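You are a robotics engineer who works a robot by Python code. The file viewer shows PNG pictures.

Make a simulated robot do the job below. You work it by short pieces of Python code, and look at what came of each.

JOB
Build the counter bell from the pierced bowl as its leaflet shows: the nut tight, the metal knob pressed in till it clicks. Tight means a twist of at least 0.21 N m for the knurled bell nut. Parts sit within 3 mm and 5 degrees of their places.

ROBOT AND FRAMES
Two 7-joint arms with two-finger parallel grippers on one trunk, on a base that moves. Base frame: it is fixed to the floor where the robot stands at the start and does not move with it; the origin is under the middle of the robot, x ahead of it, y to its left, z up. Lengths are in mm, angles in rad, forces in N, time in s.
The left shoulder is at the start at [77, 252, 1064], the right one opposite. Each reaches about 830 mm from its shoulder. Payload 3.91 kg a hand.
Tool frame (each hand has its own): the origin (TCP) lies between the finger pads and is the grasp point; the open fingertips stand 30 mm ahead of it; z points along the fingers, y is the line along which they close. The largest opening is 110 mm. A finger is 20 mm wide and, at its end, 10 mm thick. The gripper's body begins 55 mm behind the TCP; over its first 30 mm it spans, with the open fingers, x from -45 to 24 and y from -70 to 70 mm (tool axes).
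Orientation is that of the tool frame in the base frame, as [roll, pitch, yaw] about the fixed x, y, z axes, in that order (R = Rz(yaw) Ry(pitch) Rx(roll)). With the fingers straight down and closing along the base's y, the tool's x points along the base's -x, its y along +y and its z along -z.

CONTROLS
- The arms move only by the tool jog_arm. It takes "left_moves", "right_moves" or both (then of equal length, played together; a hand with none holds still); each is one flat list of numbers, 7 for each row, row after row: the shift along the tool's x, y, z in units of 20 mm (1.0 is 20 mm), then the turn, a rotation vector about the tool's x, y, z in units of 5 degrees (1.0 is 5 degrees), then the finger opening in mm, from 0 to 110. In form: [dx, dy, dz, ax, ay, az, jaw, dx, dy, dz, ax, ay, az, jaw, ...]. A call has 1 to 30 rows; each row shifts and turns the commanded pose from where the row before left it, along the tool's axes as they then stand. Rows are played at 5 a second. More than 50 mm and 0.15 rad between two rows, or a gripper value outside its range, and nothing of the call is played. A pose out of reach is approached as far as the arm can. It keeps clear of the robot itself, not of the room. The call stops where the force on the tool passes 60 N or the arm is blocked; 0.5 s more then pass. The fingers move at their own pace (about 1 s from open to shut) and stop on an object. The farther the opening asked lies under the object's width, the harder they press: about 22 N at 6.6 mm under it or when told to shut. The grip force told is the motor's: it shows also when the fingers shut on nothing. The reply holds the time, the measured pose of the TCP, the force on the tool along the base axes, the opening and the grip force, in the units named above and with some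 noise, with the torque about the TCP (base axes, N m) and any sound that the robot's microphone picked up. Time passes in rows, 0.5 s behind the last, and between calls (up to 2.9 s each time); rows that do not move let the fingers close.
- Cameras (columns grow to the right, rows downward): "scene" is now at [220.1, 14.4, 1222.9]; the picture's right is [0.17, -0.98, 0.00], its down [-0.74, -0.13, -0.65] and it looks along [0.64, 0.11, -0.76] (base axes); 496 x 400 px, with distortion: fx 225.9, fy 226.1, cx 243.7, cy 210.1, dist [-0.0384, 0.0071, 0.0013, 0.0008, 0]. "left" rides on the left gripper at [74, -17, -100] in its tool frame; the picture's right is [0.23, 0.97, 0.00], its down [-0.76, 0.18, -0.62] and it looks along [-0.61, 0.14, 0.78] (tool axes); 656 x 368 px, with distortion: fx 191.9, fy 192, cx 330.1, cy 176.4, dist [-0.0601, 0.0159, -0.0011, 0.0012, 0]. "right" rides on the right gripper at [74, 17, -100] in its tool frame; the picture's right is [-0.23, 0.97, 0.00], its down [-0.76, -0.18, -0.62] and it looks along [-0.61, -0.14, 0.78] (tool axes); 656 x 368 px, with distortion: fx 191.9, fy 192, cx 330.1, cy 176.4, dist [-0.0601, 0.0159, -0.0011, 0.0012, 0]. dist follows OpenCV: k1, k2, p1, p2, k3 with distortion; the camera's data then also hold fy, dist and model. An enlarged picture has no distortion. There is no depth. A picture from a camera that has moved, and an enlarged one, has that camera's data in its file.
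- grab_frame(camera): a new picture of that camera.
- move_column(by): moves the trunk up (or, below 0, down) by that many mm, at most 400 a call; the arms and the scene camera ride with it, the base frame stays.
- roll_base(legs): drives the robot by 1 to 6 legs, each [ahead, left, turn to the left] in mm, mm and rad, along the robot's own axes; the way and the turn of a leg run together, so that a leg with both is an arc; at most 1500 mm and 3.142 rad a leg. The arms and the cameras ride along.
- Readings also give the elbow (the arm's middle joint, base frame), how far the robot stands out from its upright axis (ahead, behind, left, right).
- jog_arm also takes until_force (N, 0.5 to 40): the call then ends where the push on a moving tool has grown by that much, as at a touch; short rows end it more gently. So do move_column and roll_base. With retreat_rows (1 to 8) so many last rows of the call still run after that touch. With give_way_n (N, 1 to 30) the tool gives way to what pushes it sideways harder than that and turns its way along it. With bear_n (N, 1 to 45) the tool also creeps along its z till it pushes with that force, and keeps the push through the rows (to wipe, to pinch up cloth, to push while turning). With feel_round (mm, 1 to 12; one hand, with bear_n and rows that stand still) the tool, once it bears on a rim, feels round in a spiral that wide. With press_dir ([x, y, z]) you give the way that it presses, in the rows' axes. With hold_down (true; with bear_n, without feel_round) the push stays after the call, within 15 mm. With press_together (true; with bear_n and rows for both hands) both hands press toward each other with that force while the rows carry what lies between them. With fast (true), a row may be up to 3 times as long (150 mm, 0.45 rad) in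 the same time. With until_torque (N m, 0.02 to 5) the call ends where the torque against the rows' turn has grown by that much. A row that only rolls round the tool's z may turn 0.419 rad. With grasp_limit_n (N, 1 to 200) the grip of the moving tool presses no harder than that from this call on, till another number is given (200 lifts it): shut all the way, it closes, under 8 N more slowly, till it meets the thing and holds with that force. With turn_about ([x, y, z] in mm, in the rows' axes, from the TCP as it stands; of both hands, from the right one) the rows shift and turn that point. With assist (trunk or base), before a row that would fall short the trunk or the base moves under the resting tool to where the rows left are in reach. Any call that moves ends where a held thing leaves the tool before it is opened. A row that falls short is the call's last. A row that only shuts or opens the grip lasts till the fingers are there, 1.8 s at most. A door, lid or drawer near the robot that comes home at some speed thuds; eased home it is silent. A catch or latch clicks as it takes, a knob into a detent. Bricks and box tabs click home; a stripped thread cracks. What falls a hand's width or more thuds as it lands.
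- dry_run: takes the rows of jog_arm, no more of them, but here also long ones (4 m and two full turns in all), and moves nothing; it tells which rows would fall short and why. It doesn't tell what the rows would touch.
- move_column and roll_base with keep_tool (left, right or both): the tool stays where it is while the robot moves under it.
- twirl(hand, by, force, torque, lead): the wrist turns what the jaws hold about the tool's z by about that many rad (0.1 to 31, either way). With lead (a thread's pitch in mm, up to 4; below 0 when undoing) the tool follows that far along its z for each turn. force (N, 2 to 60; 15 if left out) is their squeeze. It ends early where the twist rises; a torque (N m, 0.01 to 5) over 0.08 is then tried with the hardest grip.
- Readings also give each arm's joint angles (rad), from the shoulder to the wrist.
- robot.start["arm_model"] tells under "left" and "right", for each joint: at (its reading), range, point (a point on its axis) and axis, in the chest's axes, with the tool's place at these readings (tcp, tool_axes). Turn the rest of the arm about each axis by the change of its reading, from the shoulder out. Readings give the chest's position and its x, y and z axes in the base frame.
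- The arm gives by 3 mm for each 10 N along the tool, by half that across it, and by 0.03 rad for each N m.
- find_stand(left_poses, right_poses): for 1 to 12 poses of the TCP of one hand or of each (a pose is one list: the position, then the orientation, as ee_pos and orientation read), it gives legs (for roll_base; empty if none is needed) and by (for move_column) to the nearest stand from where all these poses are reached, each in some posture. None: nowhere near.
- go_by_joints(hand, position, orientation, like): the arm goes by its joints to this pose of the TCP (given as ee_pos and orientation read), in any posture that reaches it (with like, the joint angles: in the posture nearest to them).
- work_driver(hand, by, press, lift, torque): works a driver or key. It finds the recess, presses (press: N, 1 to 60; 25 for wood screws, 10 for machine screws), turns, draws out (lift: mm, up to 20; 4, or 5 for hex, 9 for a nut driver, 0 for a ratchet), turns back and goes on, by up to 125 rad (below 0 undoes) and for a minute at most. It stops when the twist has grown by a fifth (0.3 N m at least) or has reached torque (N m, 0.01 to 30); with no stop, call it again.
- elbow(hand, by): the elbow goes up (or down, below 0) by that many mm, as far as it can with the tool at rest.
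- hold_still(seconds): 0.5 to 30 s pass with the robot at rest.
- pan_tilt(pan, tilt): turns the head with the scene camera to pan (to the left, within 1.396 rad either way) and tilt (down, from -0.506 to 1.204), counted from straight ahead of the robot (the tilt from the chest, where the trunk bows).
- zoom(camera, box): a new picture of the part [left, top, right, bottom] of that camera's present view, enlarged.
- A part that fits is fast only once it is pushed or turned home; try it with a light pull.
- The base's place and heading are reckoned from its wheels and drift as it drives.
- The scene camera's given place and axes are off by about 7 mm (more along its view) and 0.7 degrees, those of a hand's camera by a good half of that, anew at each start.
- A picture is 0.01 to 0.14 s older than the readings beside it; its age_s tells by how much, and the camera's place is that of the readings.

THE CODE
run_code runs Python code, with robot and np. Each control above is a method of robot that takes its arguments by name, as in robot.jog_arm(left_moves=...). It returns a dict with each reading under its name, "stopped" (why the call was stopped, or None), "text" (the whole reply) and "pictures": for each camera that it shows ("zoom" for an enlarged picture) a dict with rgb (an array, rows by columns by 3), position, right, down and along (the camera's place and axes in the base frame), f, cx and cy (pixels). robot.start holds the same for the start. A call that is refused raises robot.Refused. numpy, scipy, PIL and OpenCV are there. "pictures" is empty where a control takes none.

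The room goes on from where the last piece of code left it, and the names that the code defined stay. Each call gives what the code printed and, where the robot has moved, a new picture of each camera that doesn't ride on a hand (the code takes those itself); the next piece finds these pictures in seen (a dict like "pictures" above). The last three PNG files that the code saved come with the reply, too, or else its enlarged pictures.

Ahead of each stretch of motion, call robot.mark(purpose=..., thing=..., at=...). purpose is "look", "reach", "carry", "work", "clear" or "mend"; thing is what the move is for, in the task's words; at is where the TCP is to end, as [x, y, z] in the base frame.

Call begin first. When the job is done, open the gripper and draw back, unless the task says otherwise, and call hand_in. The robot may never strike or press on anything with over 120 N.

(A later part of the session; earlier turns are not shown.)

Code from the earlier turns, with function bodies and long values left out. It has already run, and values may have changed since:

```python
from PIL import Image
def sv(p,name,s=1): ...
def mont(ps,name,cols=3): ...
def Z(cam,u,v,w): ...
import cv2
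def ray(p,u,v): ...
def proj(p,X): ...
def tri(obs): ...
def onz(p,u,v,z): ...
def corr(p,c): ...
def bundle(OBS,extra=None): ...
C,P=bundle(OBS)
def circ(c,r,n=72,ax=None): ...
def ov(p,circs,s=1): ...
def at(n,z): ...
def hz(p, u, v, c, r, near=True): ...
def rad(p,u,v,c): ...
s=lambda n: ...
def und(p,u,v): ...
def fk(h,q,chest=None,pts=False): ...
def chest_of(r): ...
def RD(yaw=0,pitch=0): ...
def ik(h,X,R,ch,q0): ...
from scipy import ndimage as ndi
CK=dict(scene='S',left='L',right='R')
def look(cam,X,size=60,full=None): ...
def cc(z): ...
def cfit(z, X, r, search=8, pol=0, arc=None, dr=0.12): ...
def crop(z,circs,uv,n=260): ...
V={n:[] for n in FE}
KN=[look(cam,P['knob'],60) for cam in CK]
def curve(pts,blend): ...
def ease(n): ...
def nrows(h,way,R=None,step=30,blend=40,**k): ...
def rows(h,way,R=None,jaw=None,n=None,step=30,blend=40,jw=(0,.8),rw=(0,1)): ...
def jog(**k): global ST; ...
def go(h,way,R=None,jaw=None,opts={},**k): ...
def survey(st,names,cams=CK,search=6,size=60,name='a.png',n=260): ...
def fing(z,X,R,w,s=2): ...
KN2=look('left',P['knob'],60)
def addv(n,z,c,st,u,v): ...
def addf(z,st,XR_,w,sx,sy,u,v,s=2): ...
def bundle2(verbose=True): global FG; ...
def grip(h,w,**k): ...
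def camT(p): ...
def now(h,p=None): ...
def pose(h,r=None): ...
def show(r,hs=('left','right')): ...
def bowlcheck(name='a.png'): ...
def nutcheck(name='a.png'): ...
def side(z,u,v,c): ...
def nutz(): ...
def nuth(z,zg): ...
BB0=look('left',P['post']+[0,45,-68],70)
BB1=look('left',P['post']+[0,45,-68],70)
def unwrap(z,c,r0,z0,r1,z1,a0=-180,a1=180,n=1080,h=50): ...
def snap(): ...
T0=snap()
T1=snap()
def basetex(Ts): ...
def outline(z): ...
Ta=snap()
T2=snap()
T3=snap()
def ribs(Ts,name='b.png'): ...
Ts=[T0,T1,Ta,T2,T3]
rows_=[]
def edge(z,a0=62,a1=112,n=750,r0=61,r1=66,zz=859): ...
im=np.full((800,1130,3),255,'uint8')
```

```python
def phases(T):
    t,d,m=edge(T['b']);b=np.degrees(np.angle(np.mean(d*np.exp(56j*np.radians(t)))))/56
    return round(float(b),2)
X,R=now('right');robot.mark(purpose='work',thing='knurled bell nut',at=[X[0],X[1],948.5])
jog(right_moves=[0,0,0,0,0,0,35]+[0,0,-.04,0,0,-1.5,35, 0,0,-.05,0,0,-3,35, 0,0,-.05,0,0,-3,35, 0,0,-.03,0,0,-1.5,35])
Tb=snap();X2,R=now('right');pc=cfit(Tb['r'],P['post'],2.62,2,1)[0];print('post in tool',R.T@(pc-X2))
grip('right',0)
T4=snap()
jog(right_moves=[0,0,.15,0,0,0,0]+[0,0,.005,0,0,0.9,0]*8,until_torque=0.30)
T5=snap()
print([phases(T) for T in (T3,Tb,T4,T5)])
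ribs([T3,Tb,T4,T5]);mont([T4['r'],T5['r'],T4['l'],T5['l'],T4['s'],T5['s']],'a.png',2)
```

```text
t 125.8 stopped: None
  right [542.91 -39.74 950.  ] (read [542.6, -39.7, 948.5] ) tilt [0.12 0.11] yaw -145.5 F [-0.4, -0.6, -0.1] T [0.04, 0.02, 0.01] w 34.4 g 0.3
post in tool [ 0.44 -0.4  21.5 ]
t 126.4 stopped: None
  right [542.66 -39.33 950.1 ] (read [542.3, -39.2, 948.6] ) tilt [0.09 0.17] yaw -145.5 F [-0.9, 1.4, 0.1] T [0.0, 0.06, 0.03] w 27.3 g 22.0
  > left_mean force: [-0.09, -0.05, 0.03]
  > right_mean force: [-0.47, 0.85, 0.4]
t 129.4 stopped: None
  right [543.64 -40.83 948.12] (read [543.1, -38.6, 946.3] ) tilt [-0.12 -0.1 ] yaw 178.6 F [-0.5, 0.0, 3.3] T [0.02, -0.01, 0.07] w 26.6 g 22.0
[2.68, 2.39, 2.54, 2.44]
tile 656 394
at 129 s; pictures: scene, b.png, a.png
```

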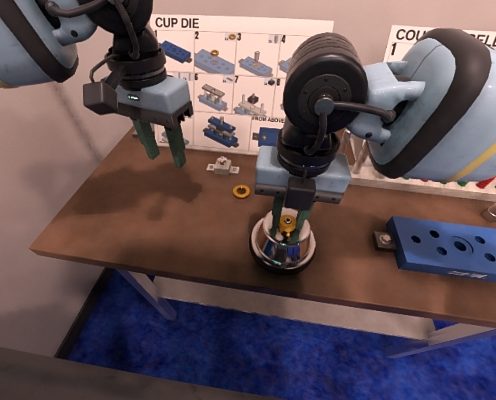

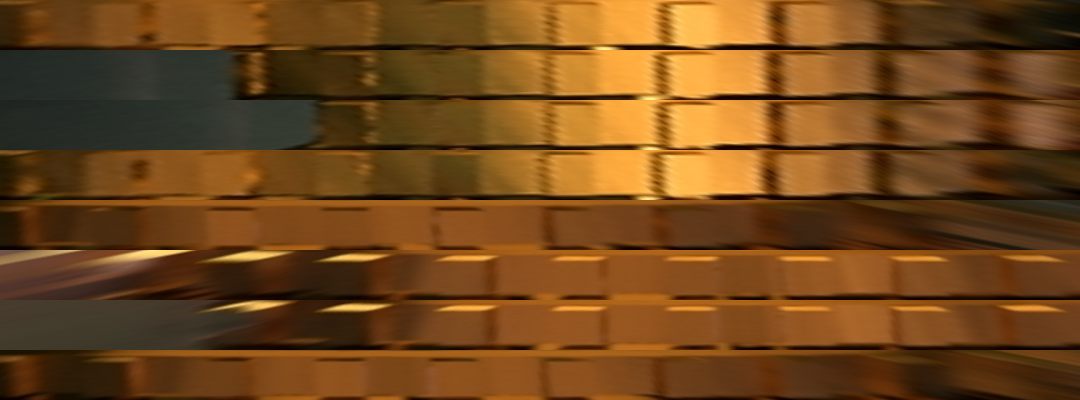

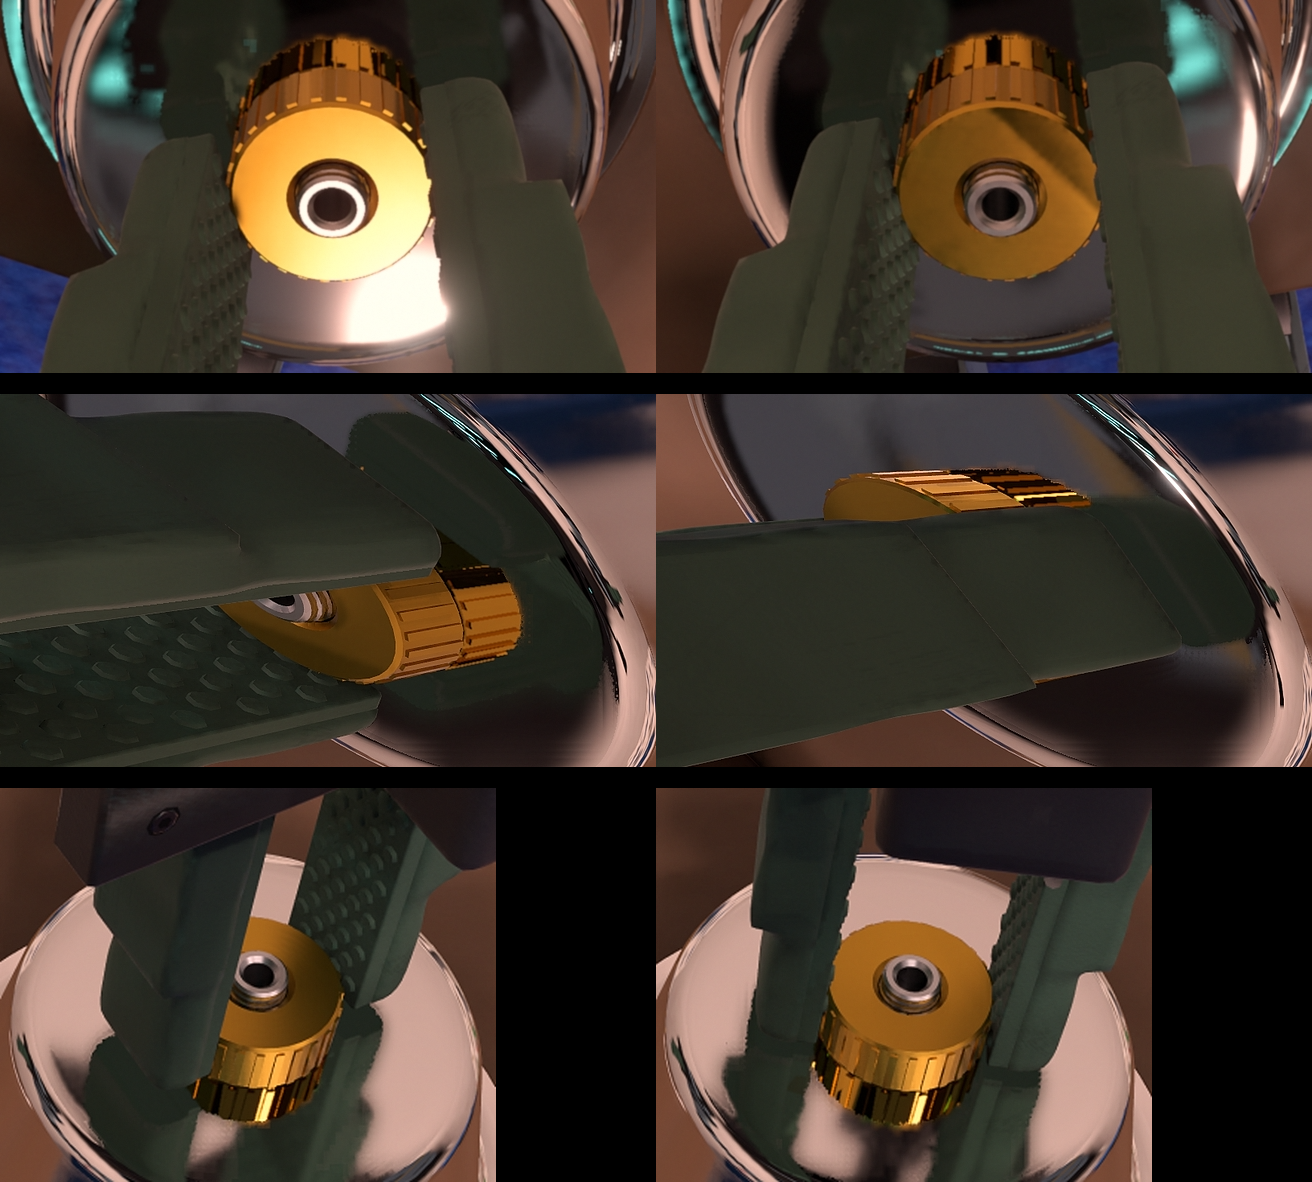

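```python
jog(right_moves=[0,0,.03,0,0,0,0]+[0,0,.005,0,0,0.9,0]*4,until_torque=0.24)
T6=snap()
print([phases(T) for T in (T5,T6)])
ribs([T4,T5,T6]);mont([T6['r'],T6['l'],T6['s']],'a.png',2)
```

```text
t 130.9 stopped: None
  right [543.33 -40.89 946.45] (read [543.8, -39.7, 945.1] ) tilt [-0.12 -0.13] yaw 161.0 F [-0.7, -0.7, 3.2] T [-0.03, 0.02, 0.17] w 27.1 g 22.0
[2.44, 2.35]
tile 656 394
at 131 s; pictures: scene, b.png, a.png
```

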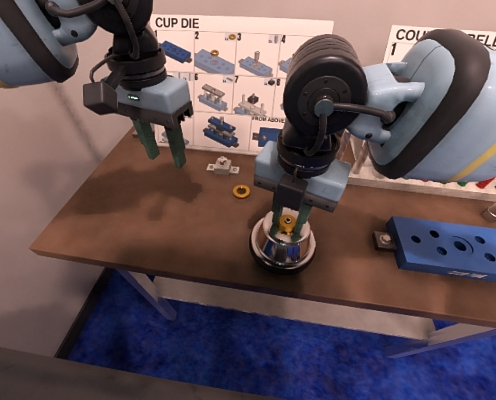

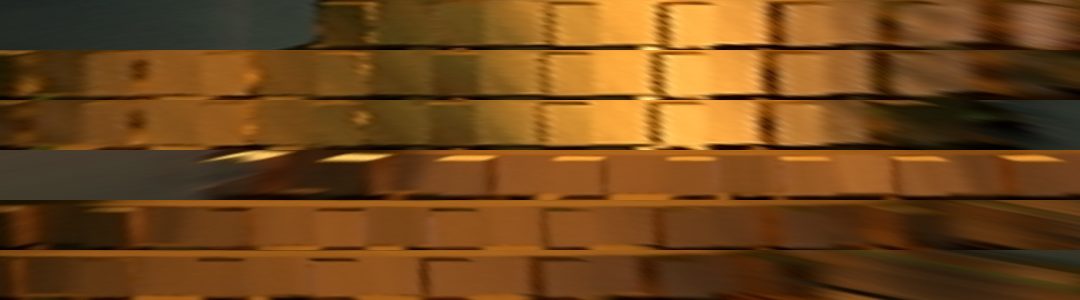

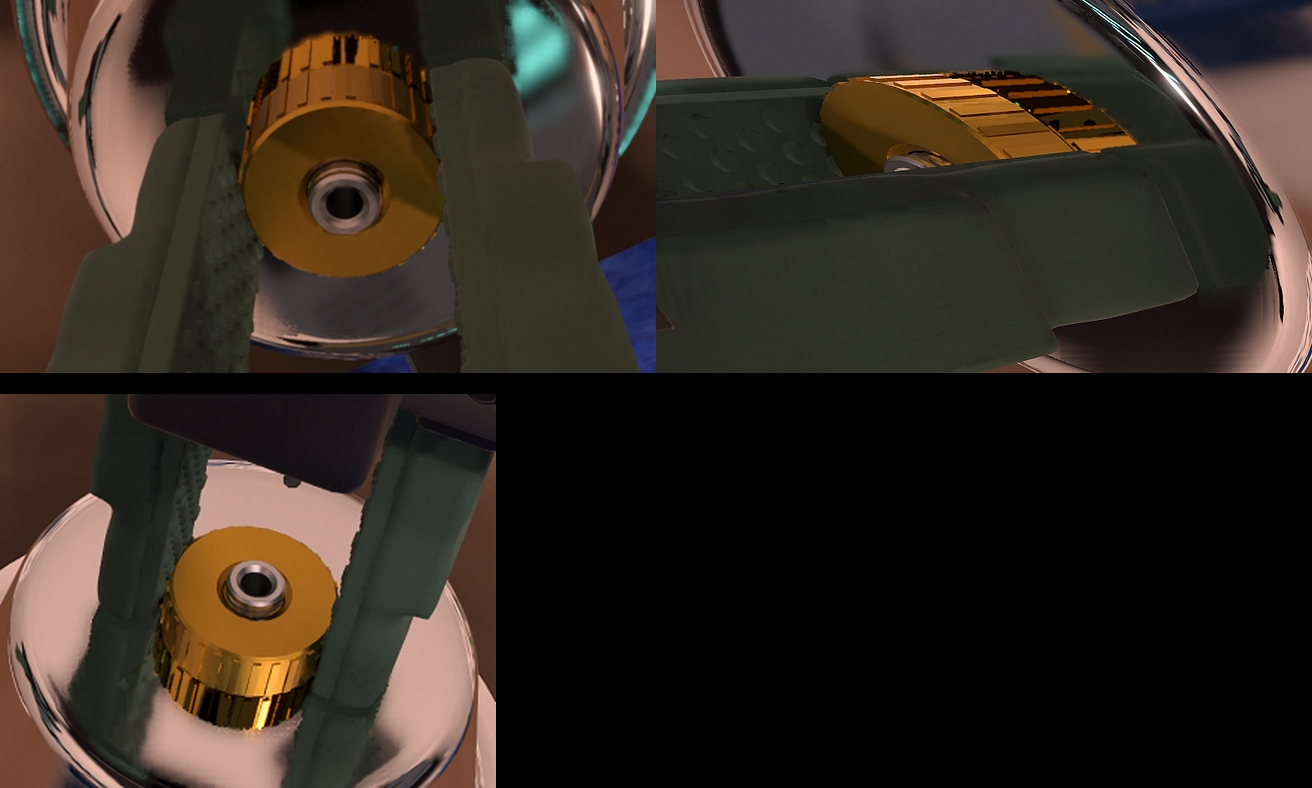

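```python
jog(right_moves=[0,0,-.04,0,0,0,34]+[0,0,-.06,0,0,-1.2,34, 0,0,-.04,0,0,-1.2,34, 0,0,0,0,0,0,34, 0,0,0,0,0,0,0])
T7=snap()
jog(right_moves=[0,0,.075,0,0,0,0]+[0,0,.005,0,0,0.9,0]*3,until_torque=0.23)
T8=snap()
print([phases(T) for T in (T6,T7,T8)])
ribs([T6,T7,T8]);mont([T8['r'],T8['l'],T8['s']],'a.png',2)
```

```text
t 132.9 stopped: None
  right [542.9  -40.54 947.09] (read [543.1, -39.0, 947.8] ) tilt [-0.08 -0.25] yaw 172.5 F [0.1, -1.1, 0.5] T [-0.08, 0.0, -0.01] w 26.6 g 21.7
  > left_mean force: [-0.03, 0.11, -0.06]
  > right_mean force: [-0.04, -1.01, 0.39]
t 133.9 stopped: stopped in row 3 (right hand): the torque grew by the amount asked; the commanded pose is now the measured one
  right [544.35 -39.88 947.23] (read [543.2, -39.1, 947.6] ) tilt [-0.04 -0.25] yaw 170.7 F [-0.2, 0.4, -0.4] T [0.0, 0.01, -0.03] w 26.6 g 21.9
  > stopped in row 3 (right hand): the torque grew by the amount asked; the commanded pose is now the measured one
[2.35, 2.2, 2.17]
tile 656 394
at 134 s; pictures: scene, b.png, a.png
```

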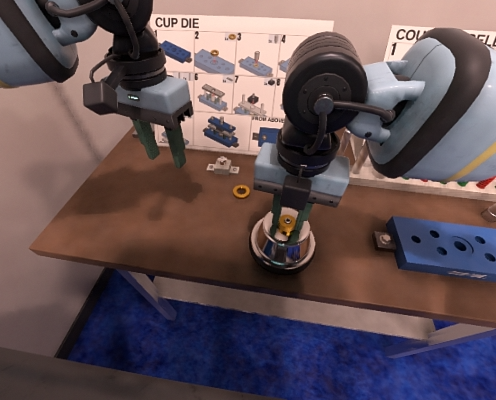

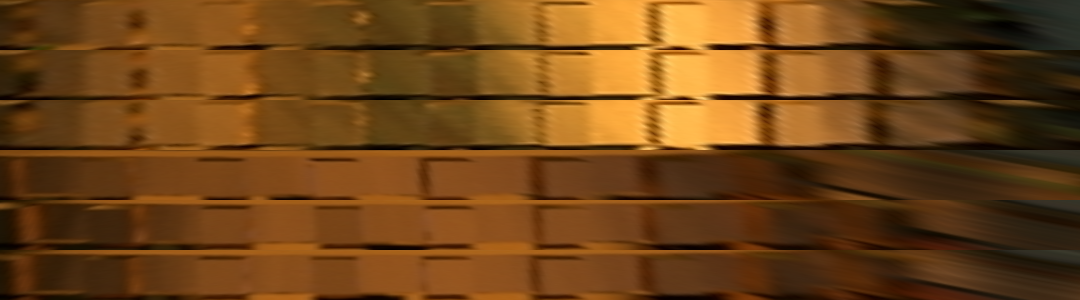

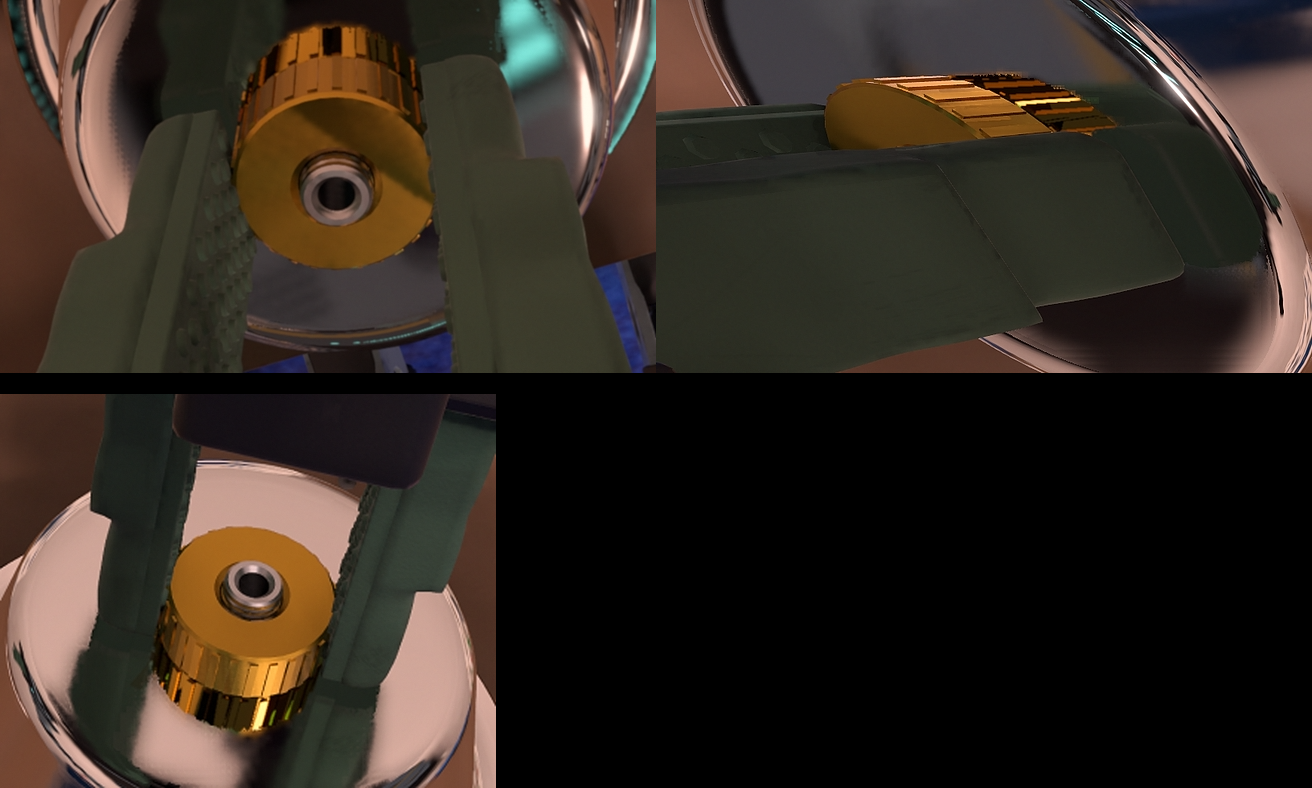

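```python
X,R=now('right');k=P['knob']
robot.mark(purpose='clear',thing='knurled bell nut',at=[530,-290,1000])
grip('right',44)
rm=rows('right',[[X[0],X[1],1000],[530,-290,1000]],None,44,n=14,blend=30);lm=rows('left',[[k[0]-3,k[1],990],[k[0],k[1],935]],RD(),46,n=14)
d=robot.dry_run(left_moves=lm,right_moves=rm);print(d['text'])
if 'every row' in d['text']:
    robot.mark(purpose='reach',thing='metal knob',at=[k[0],k[1],903])
    jog(left_moves=lm,right_moves=rm)
    o=survey(12,['post'],['scene','right'],search=3,name='c.png')
    KN3=[look(cam,k-[0,0,5],55) for cam in CK]
    mont(KN3+[KN2],'a.png',2);mont([o['right'],look('right',P['post']-[0,0,25],130)],'b.png')
```

```text
t 134.5 stopped: None
  right [544.35 -39.87 947.23] (read [543.2, -39.0, 947.6] ) tilt [-0.05 -0.25] yaw 170.7 F [1.1, -0.6, 1.0] T [0.01, 0.0, 0.01] w 44.5 g 0.2
  > left_mean force: [0.05, 0.17, 0.09]
  > right_mean force: [-0.05, -0.12, -0.02]
every row is in reach
t 137.8 stopped: None
  left [740.05 111.35 935.81] (read [739.3, 111.5, 934.5] ) tilt [ 0.01 -0.  ] yaw -0.1 F [0.8, 0.3, -0.2] T [-0.04, -0.02, 0.0] w 46.2 g 0.1
  right [ 527.99 -290.22 1001.12] (read [527.1, -289.1, 1000.5] ) tilt [-0.08 -0.15] yaw 170.7 F [-0.3, 0.2, 1.1] T [0.01, 0.02, 0.0] w 44.5 g 0.2
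post scene [542.13 -38.99 928.5 ] 2.65 7.0
post right [542.72 -39.58 928.5 ] 2.44 5.9
tile 260 260
Traceback (most recent call last):
  File "code49", line 12, in <module>
    mont(KN3+[KN2],'a.png',2);mont([o['right'],look('right',P['post']-[0,0,25],130)],'b.png')
    ~~~~^^^^^^^^^^^^^^^^^^^^^
  File "code2", line 10, in mont
    ims=[Image.fromarray(np.asarray(p['rgb']).astype('uint8')) for p in ps]
                                    ~^^^^^^^
TypeError: 'NoneType' object is not subscriptable
at 138 s; pictures: scene, c.png
```

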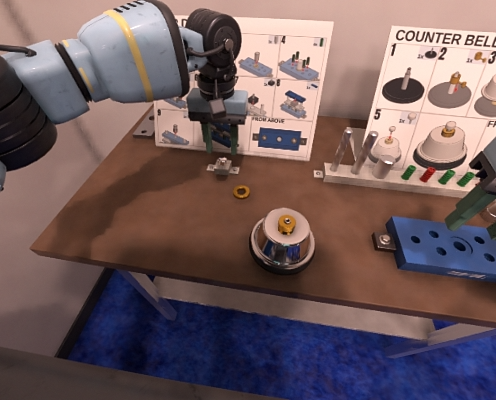

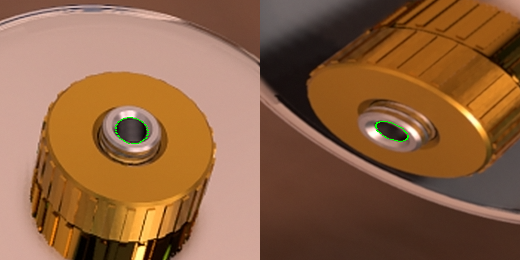

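```python
POST12=o;V['post']=V['post'][:-2]
cs=[(k,11.2),(k-[0,0,9],11.2)]
mont([ov(cc(z),cs) for z in KN3[:2]+[KN2,KN[1]]],'a.png',2);mont([o['right'],look('right',P['post']-[0,0,25],130)],'b.png')
```

```text
tile 656 394
tile 656 373
at 138 s; pictures: a.png, b.png
```

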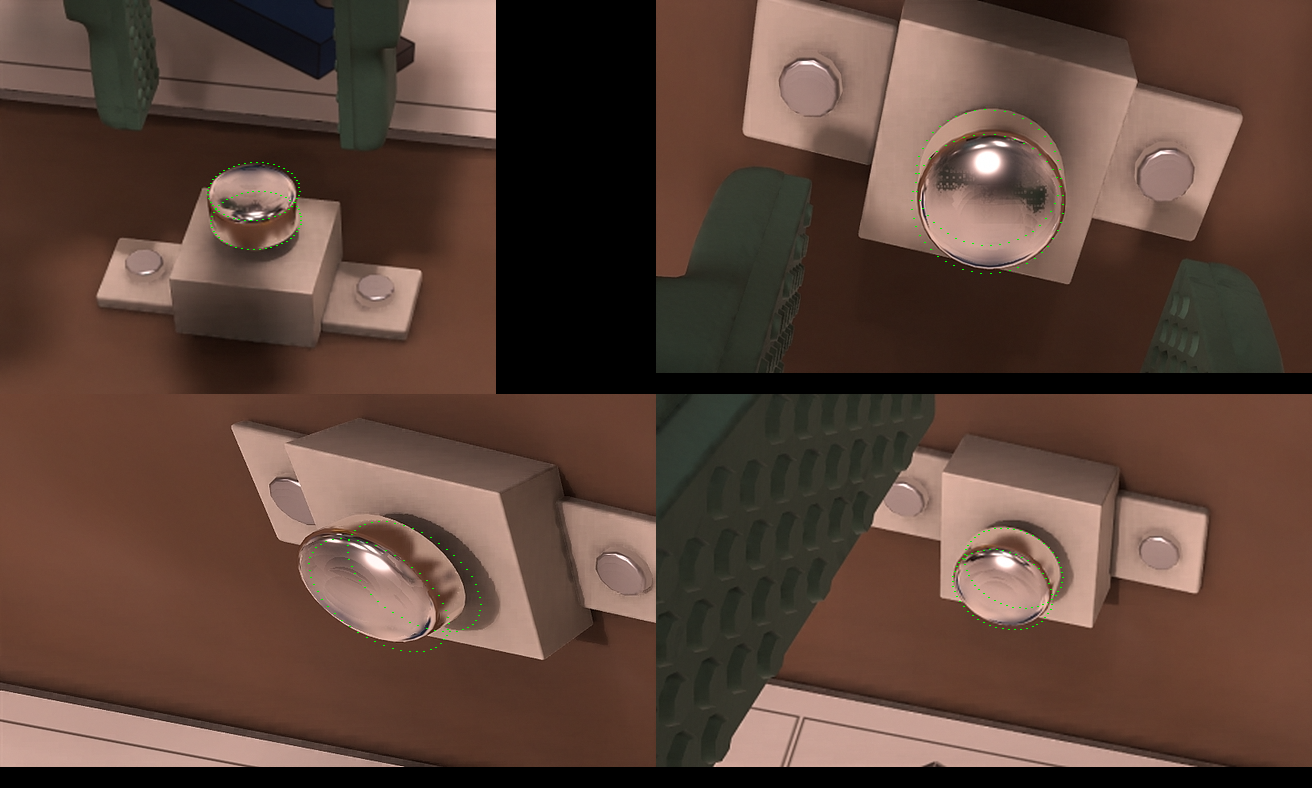

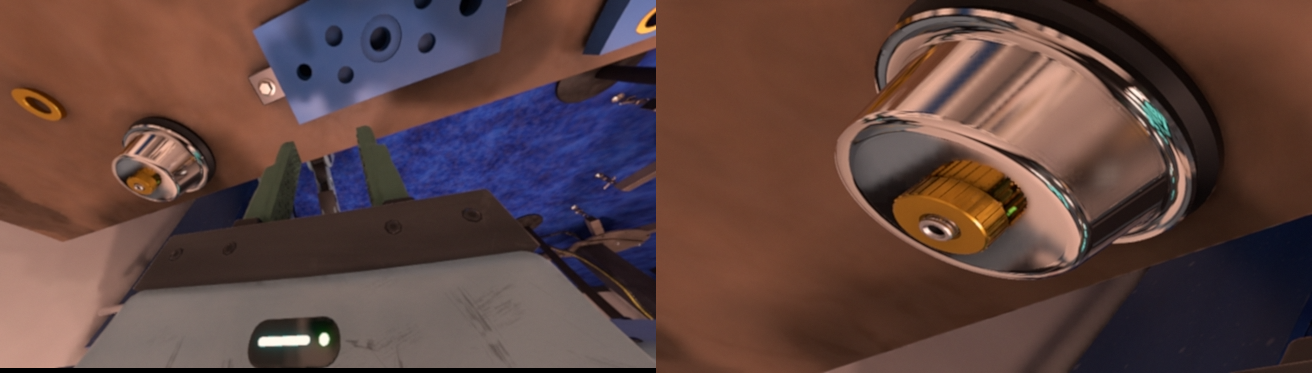

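```python
a,b,c_=cc(KN3[0]),cc(KN3[1]),cc(KN2)
cn=[tri([(a,171,279),(b,1137-656,80),(c_,500,492-394)]),tri([(a,315,294),(b,897-656,20),(c_,287,443-394)]),tri([(a,341,201),(b,859-656,237)]),tri([(a,203,189),(b,1070-656,283),(c_,543,659-394)])]
for x in cn: print(x)
ctr=np.mean([x[0] for x in cn],0);print(ctr)
zb=ctr[2];cl=np.mean([onz(b,u-656,v,zb) for u,v in ((1137,80),(897,20),(859,237),(1070,283))],0);print('by left cam',cl)
print('bottom',hz(a,254,249,ctr,11),hz(b,995-656,108,cl,11),hz(c_,440,546-394,ctr,11))
print('top far',hz(a,252,165,ctr,10,False),hz(b,985-656,269,cl,10.8,False),hz(c_,325,610-394,ctr,10.3,False))
mont([ov(cc(z),[(np.r_[ctr[:2],883],11),(np.r_[ctr[:2],875],11)]) for z in KN3[:2]+[KN2,KN[1]]],'a.png',2)
```

```text
(array([721.14, 129.44, 868.53]), [np.float64(0.5), np.float64(0.9), np.float64(0.5)])
(array([720.74,  93.28, 868.09]), [np.float64(0.2), np.float64(0.7), np.float64(0.5)])
(array([757.98,  93.21, 866.86]), [np.float64(0.2), np.float64(0.2)])
(array([756.53, 128.66, 868.91]), [np.float64(0.8), np.float64(1.0), np.float64(0.4)])
[739.1  111.14 868.1 ]
by left cam [739.56 111.73 868.1 ]
bottom 873.9534241941612 873.8729749762535 874.0495756356586
top far 883.0656963187599 882.9128537596555 883.9987654639691
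tile 656 394
at 138 s; pictures: a.png
```

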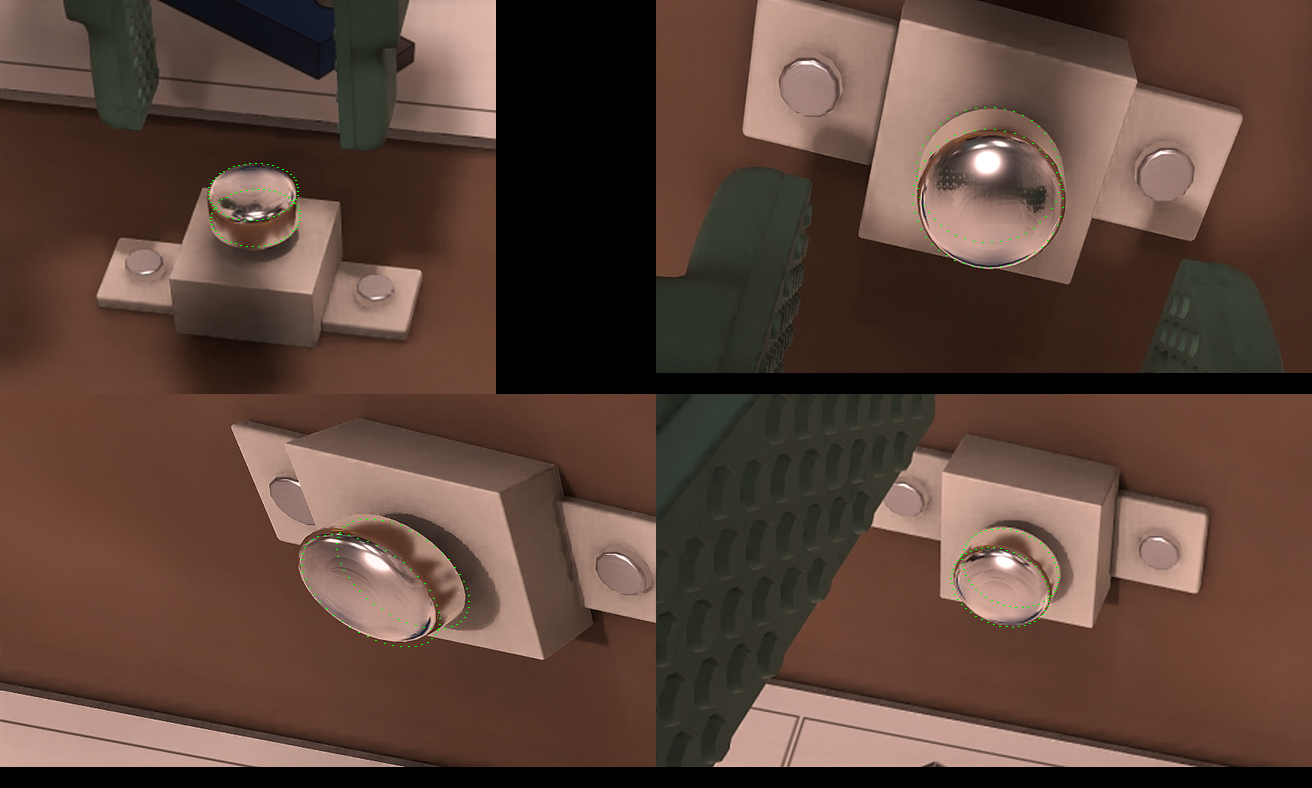

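```python
k=np.array([739.3,111.4,874.0])
robot.mark(purpose='reach',thing='metal knob',at=[k[0],k[1],904.5])
go('left',[[k[0],k[1],904.8]],RD(),38,step=14)
z=look('left',k+[0,0,5],50);c,rr,uv,q=cfit(z,k+[0,0,9],10.9,3,0);X,R=now('left');print(c,rr,q,R.T@(c-X));tl=[ov(cc(z),[(c,rr),(c-[0,0,9],11)])]
if q>2 and abs((c-X)[0])<2 and abs((c-X)[1])<2:
    grip('left',0,grasp_limit_n=200)
    z=look('left',k+[0,0,5],50);c,rr,uv,q=cfit(z,k+[0,0,9],10.9,3,0);X,R=now('left');inh=R.T@(c-X);print(c,rr,q,inh);tl.append(ov(cc(z),[(c,rr),(c-[0,0,9],11)]));K1=z
    tl.append(look('scene',k,55))
mont(tl,'a.png',2)
```

```text
t 139.0 stopped: None
  left [738.62 110.1  903.88] (read [738.1, 109.8, 902.8] ) tilt [-0.03  0.06] yaw -0.2 F [0.0, -0.1, 0.0] T [0.0, 0.04, -0.01] w 38.3 g 0.1
[738.15 110.62 883.  ] 10.916491226771262 4.226923036859521 [ 0.47  0.49 20.88]
t 139.8 stopped: None
  left [738.62 110.35 903.79] (read [738.2, 110.0, 902.6] ) tilt [-0.03  0.08] yaw -0.2 F [-0.6, 0.2, 0.2] T [-0.02, 0.0, 0.01] w 20.5 g 21.8
  > left_mean force: [-0.11, -0.25, 0.11]
  > right_mean force: [-0.02, 0.17, 0.15]
[738.12 110.17 883.  ] 10.987221276231498 3.22787657523896 [ 0.49 -0.21 20.79]
tile 656 394
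at 140 s; pictures: scene, a.png
```

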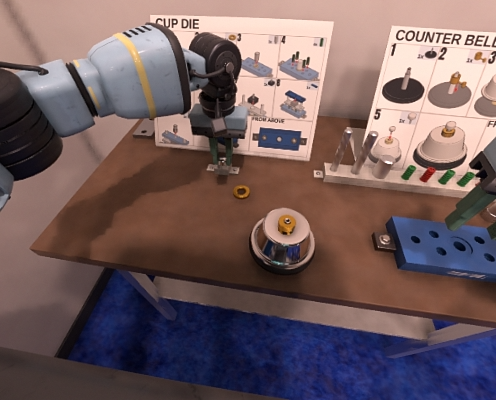

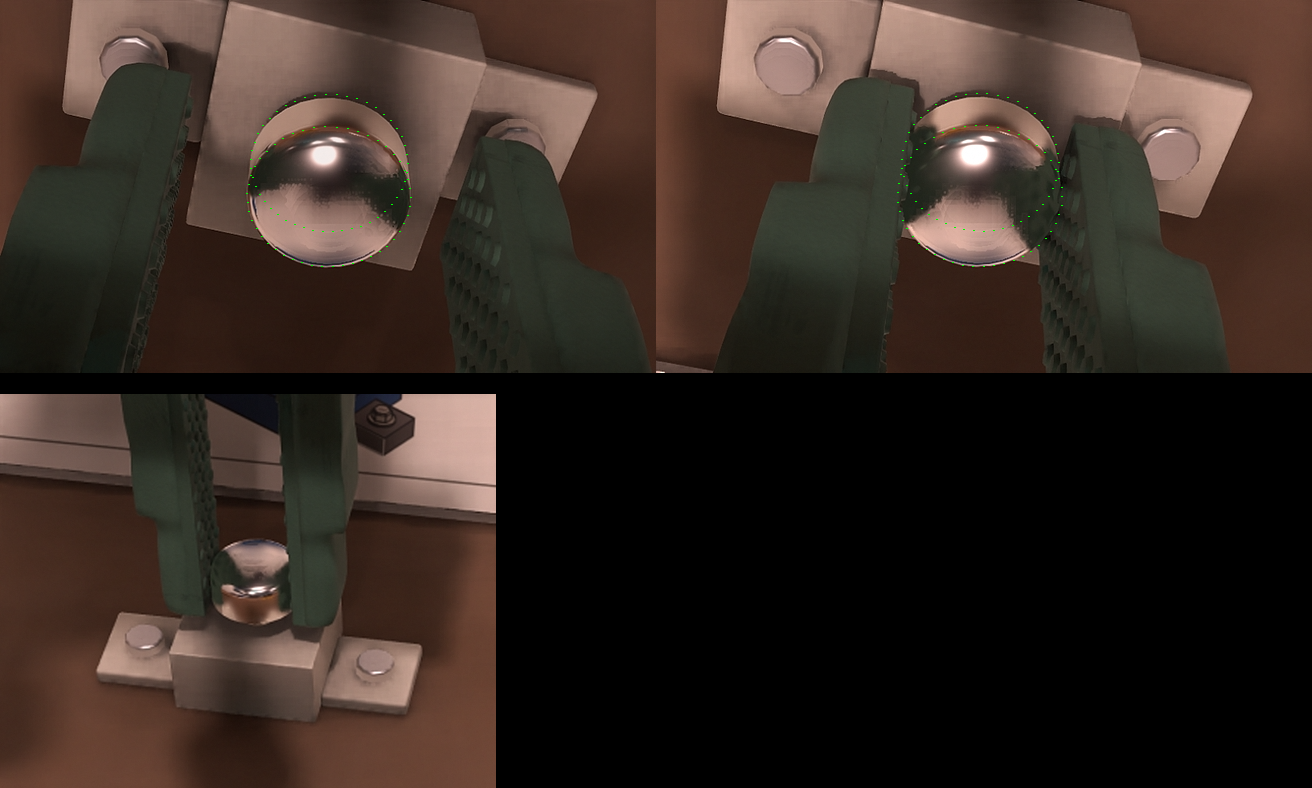

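```python
z=POST12['scene','post'];pS=onz(cc(z),*z['uv'],P['post'][2]);z=POST12['right','post'];pR=onz(cc(z),*z['uv'],P['post'][2])
X,R=now('left');t=np.array([542.4,-39.1,0])-RD()@inh
robot.mark(purpose='carry',thing='metal knob',at=[t[0],t[1],960])
go('left',[[X[0],X[1],1010],[t[0],t[1],1016],[t[0],t[1],992]],RD(),step=26,blend=50)
zs=[look(cam,P['post']+[0,0,14],50) for cam in CK];mont(zs,'a.png',2)
```

```text
t 143.9 stopped: None
  left [543.48 -40.03 991.2 ] (read [543.5, -40.8, 992.5] ) tilt [-0.16 -0.3 ] yaw 0.5 F [-0.2, 0.7, -1.6] T [0.0, 0.0, -0.02] w 20.5 g 22.1
tile 656 394
at 144 s; pictures: scene, a.png
```

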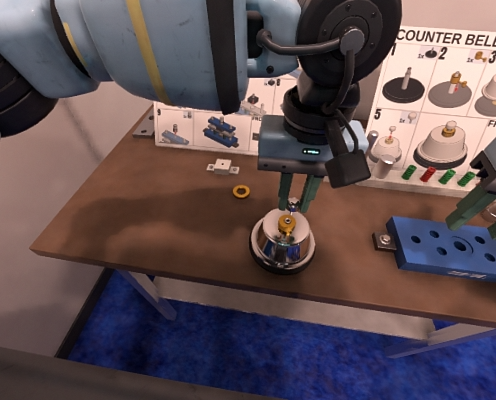

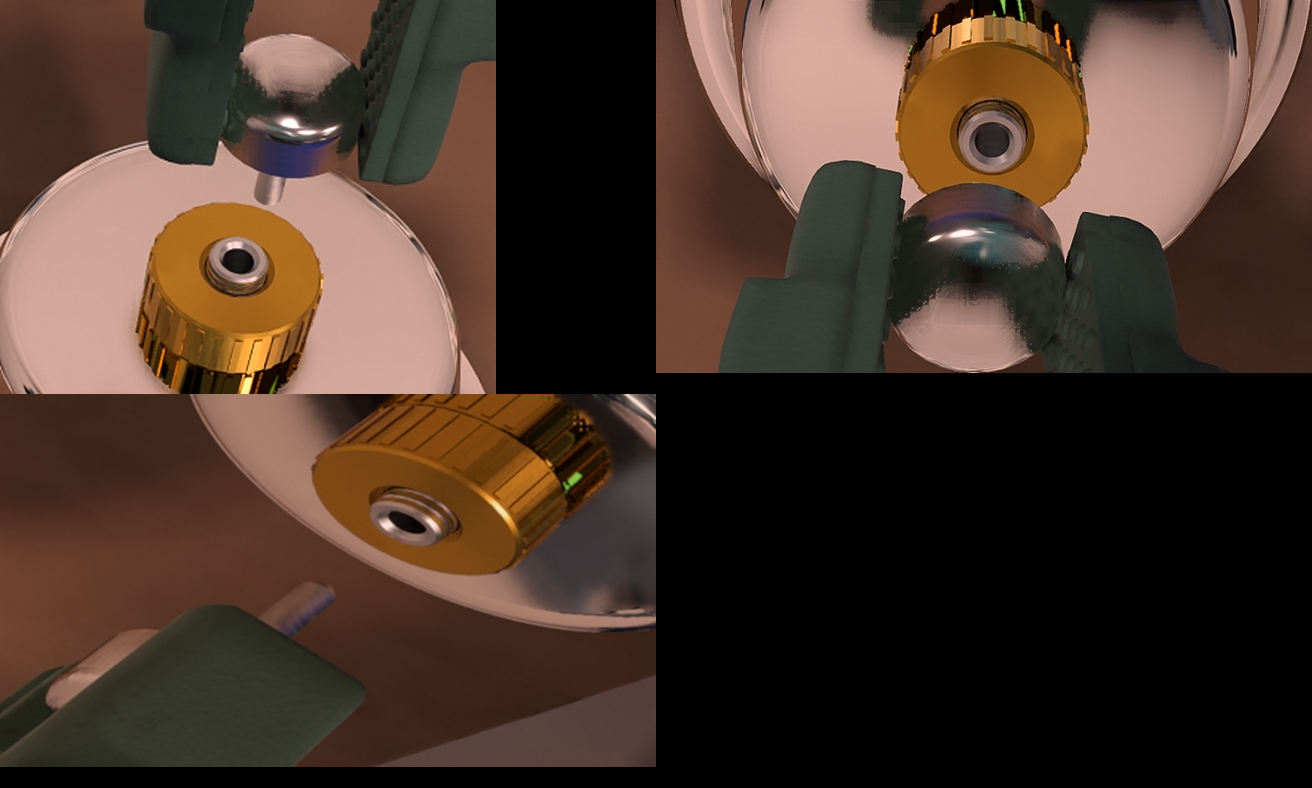

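```python
def relcams(zs):
    out=[]
    for z in zs:
        c,rr,uv,q=cfit(z,P['post'],2.62,2,1);p=cc(z);p['position']=p['position']+(P['post']-c);out.append(p);print(z['c'],c,round(q,1))
    return out
pc=relcams(zs)
tip,e=tri([(pc[0],267.3,193),(pc[2],317,598-394)]);print('tip',tip-P['post'],e)
X,R=now('left');H=X+R@inh
for z,p in zip(zs[:2],pc[:2]):
    c,rr,uv,q=cfit(z,H,10.9,2,0);print(z['c'],'head',onz(p,*uv,H[2])-P['post'],rr,q)
def sidep(p,u,v,c):
    o,d=ray(p,u,v);n=np.array([-d[1],d[0]]);n/=np.linalg.norm(n);return round((o[:2]-c[:2])@n,2),n
for u,v in ((300,585),(264,616),(333,603),(291,636)): print(sidep(pc[2],u,v-394,P['post']))
tl=[]
for p in (pc[0],pc[2]):
    im=cv2.resize(np.asarray(p['rgb']).astype('uint8'),None,fx=3,fy=3,interpolation=cv2.INTER_CUBIC)
    for cen,r_ in ((tip,2.4),(tip+[0,0,6],2.4),(np.r_[tip[:2],H[2]],11),(np.r_[tip[:2],H[2]-9],11),(P['post'],2.62)):
        for uv in proj(p,circ(cen,r_,36)): cv2.circle(im,tuple(int(round(x)) for x in (uv+.5)*3-.5),1,(0,255,0),-1)
    u,v=(proj(p,tip)*3).astype(int);tl.append({'rgb':im[max(0,v-400):v+330,max(0,u-400):u+350]})
mont(tl,'a.png')
```

```text
S [542.09 -39.06 928.5 ] 7.6
L [541.36 -38.84 928.5 ] 5.6
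R [542.65 -39.21 928.5 ] 5.6
tip [ 0.29 -1.97 17.95] [np.float64(0.2), np.float64(0.2)]
S head [ 3.06 -2.38 41.92] 10.103001046936619 3.070410868470014
L head [ 2.4  -1.26 41.92] 10.095893479935786 2.9897802591567064
(np.float64(-2.4), array([-0.98, -0.17]))
(np.float64(-2.2), array([-0.98, -0.17]))
(np.float64(2.07), array([-0.98, -0.19]))
(np.float64(1.88), array([-0.98, -0.19]))
tile 750 730
at 144 s; pictures: a.png
```

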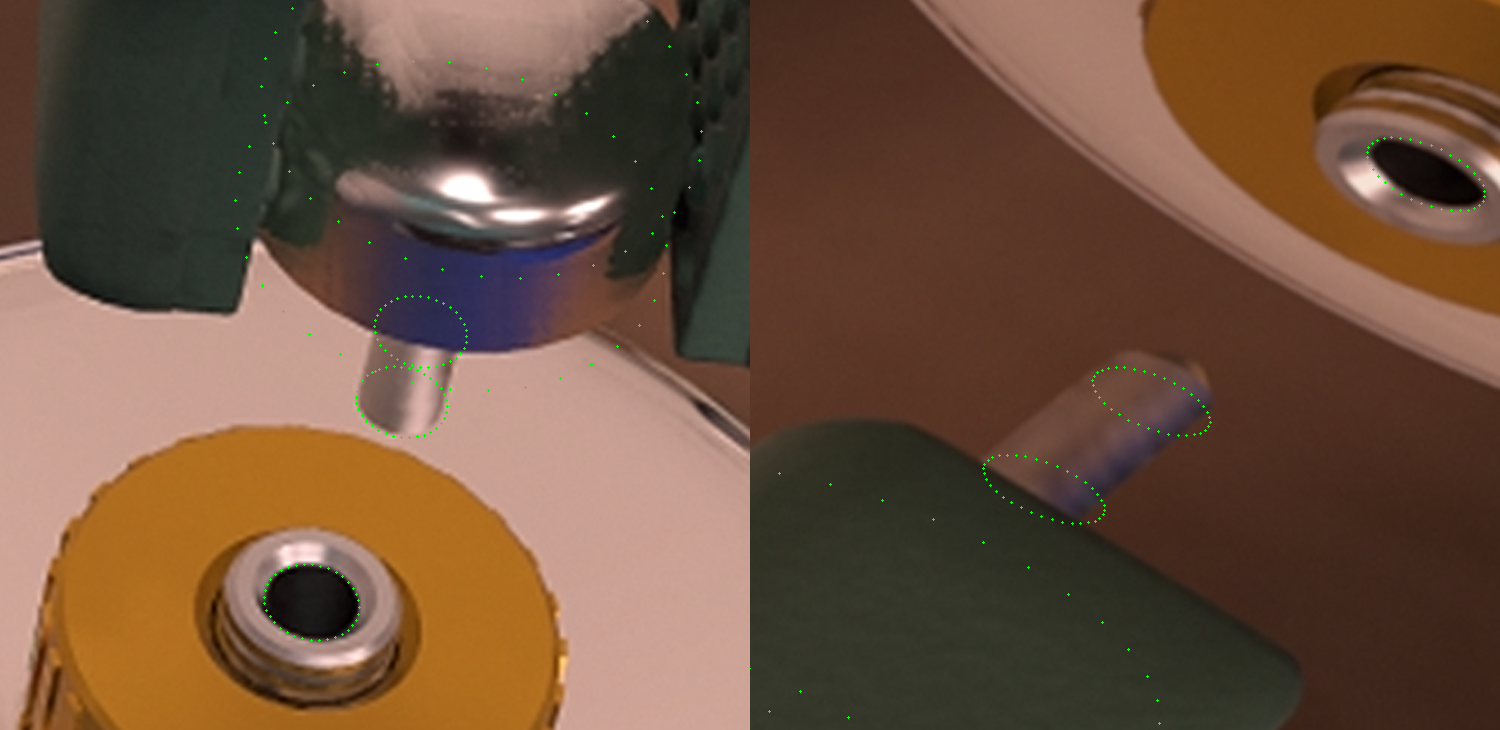

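```python
print(sidep(pc[2],120,634-394,P['post']))
X,R=now('left')
go('left',[X+[-.3,1.9,-13.5]],step=7)
zs=[look(cam,P['post']+[0,0,8],50) for cam in CK];pc=relcams(zs)
def big(p,Xc,s=4,n=170):
    u,v=proj(p,Xc).astype(int);u0,v0=max(0,u-n//2),max(0,v-n//2);print('origin',u0,v0)
    im=cv2.resize(np.asarray(p['rgb']).astype('uint8')[v0:v0+n,u0:u0+n],None,fx=s,fy=s,interpolation=cv2.INTER_CUBIC)
    for cen,r_ in ((P['post'],2.62),(P['post']+[0,0,4],2.3),(P['post']+[0,0,10],2.3)):
        for uv in proj(p,circ(cen,r_,24)): cv2.circle(im,tuple(int(round(x)) for x in (uv-[u0,v0]+.5)*s-.5),1,(0,255,0),-1)
    return {'rgb':im}
mont([big(pc[0],P['post']+[0,0,6]),big(pc[2],P['post']+[0,0,6])],'a.png');mont(zs,'b.png',2)
```

```text
(np.float64(-11.1), array([-0.99, -0.14]))
t 144.8 stopped: None
  left [545.07 -37.83 977.67] (read [543.6, -37.9, 976.5] ) tilt [-0.11 -0.28] yaw 0.4 F [0.1, -0.2, -1.0] T [0.03, 0.01, 0.02] w 20.5 g 22.0
S [542.04 -39.06 928.5 ] 5.2
L [542.36 -39.68 928.5 ] 3.9
R [542.61 -39.39 928.5 ] 5.0
origin 163 125
origin 258 97
tile 680 680
tile 656 394
at 145 s; pictures: scene, a.png, b.png
```

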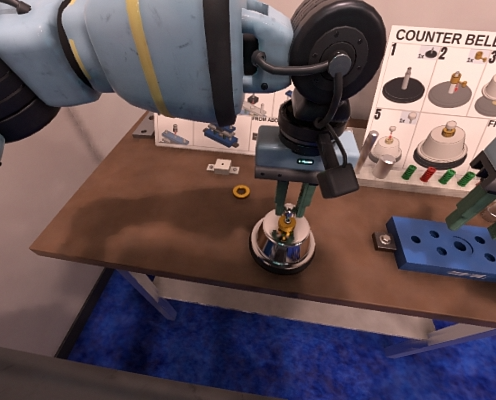

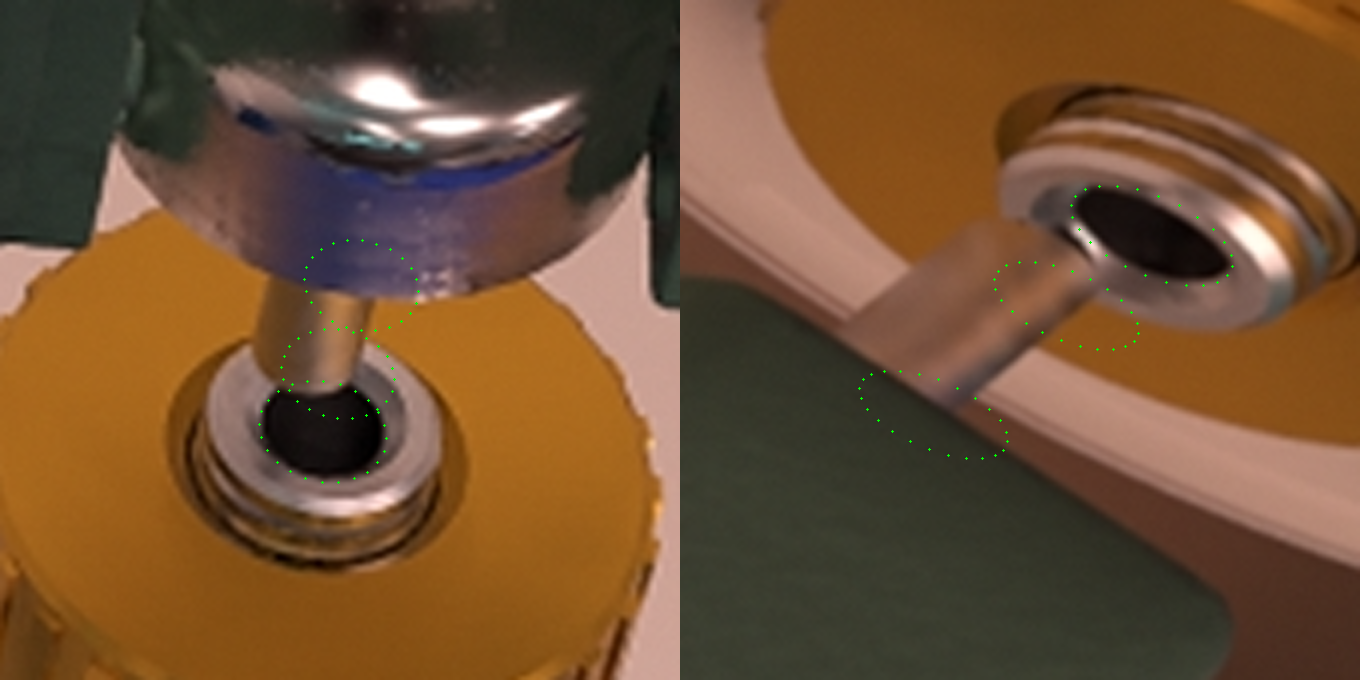

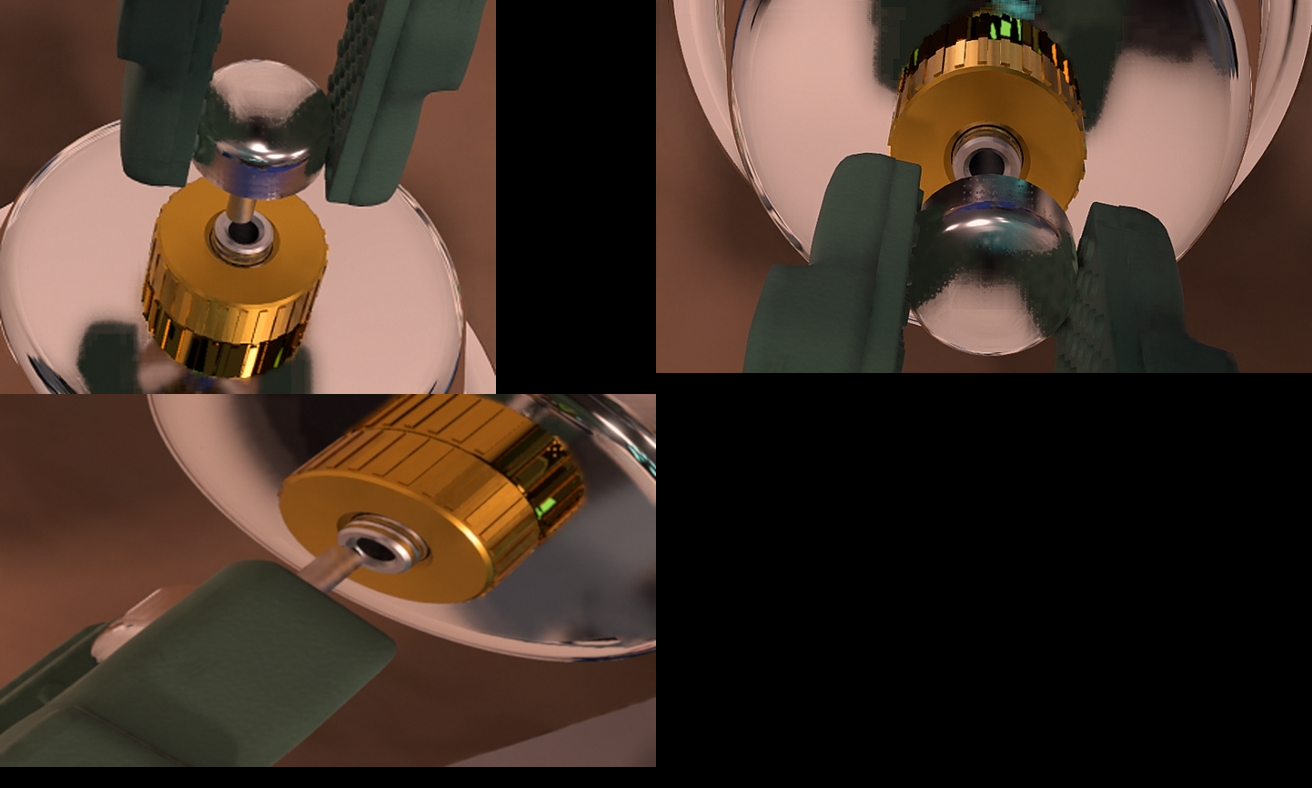

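```python
tip,e=tri([(pc[0],163+308/4-.4,125+348/4-.4),(pc[2],258+(1022-680)/4-.4,97+268/4-.4)]);d=tip-P['post'];print('tip',d,e)
X,R=now('left')
go('left',[X+[-d[0]*.85,-d[1]*.85,-1]],n=2)
zs=[look(cam,P['post']+[0,0,8],50) for cam in CK];pc=relcams(zs)
mont([big(pc[0],P['post']+[0,0,6]),big(pc[2],P['post']+[0,0,6])],'a.png')
```

```text
tip [1.74 1.1  3.15] [np.float64(0.1), np.float64(0.1)]
t 145.5 stopped: None
  left [542.56 -39.13 976.38] (read [541.6, -38.3, 974.9] ) tilt [-0.12 -0.24] yaw 0.5 F [0.0, -0.1, -0.3] T [0.03, -0.03, 0.01] w 20.5 g 22.0
S [542.41 -39.38 928.5 ] 3.9
L [541.44 -39.3  928.5 ] 2.1
R [542.74 -39.91 928.5 ] 3.0
origin 165 123
origin 259 94
tile 680 680
at 146 s; pictures: scene, a.png
```

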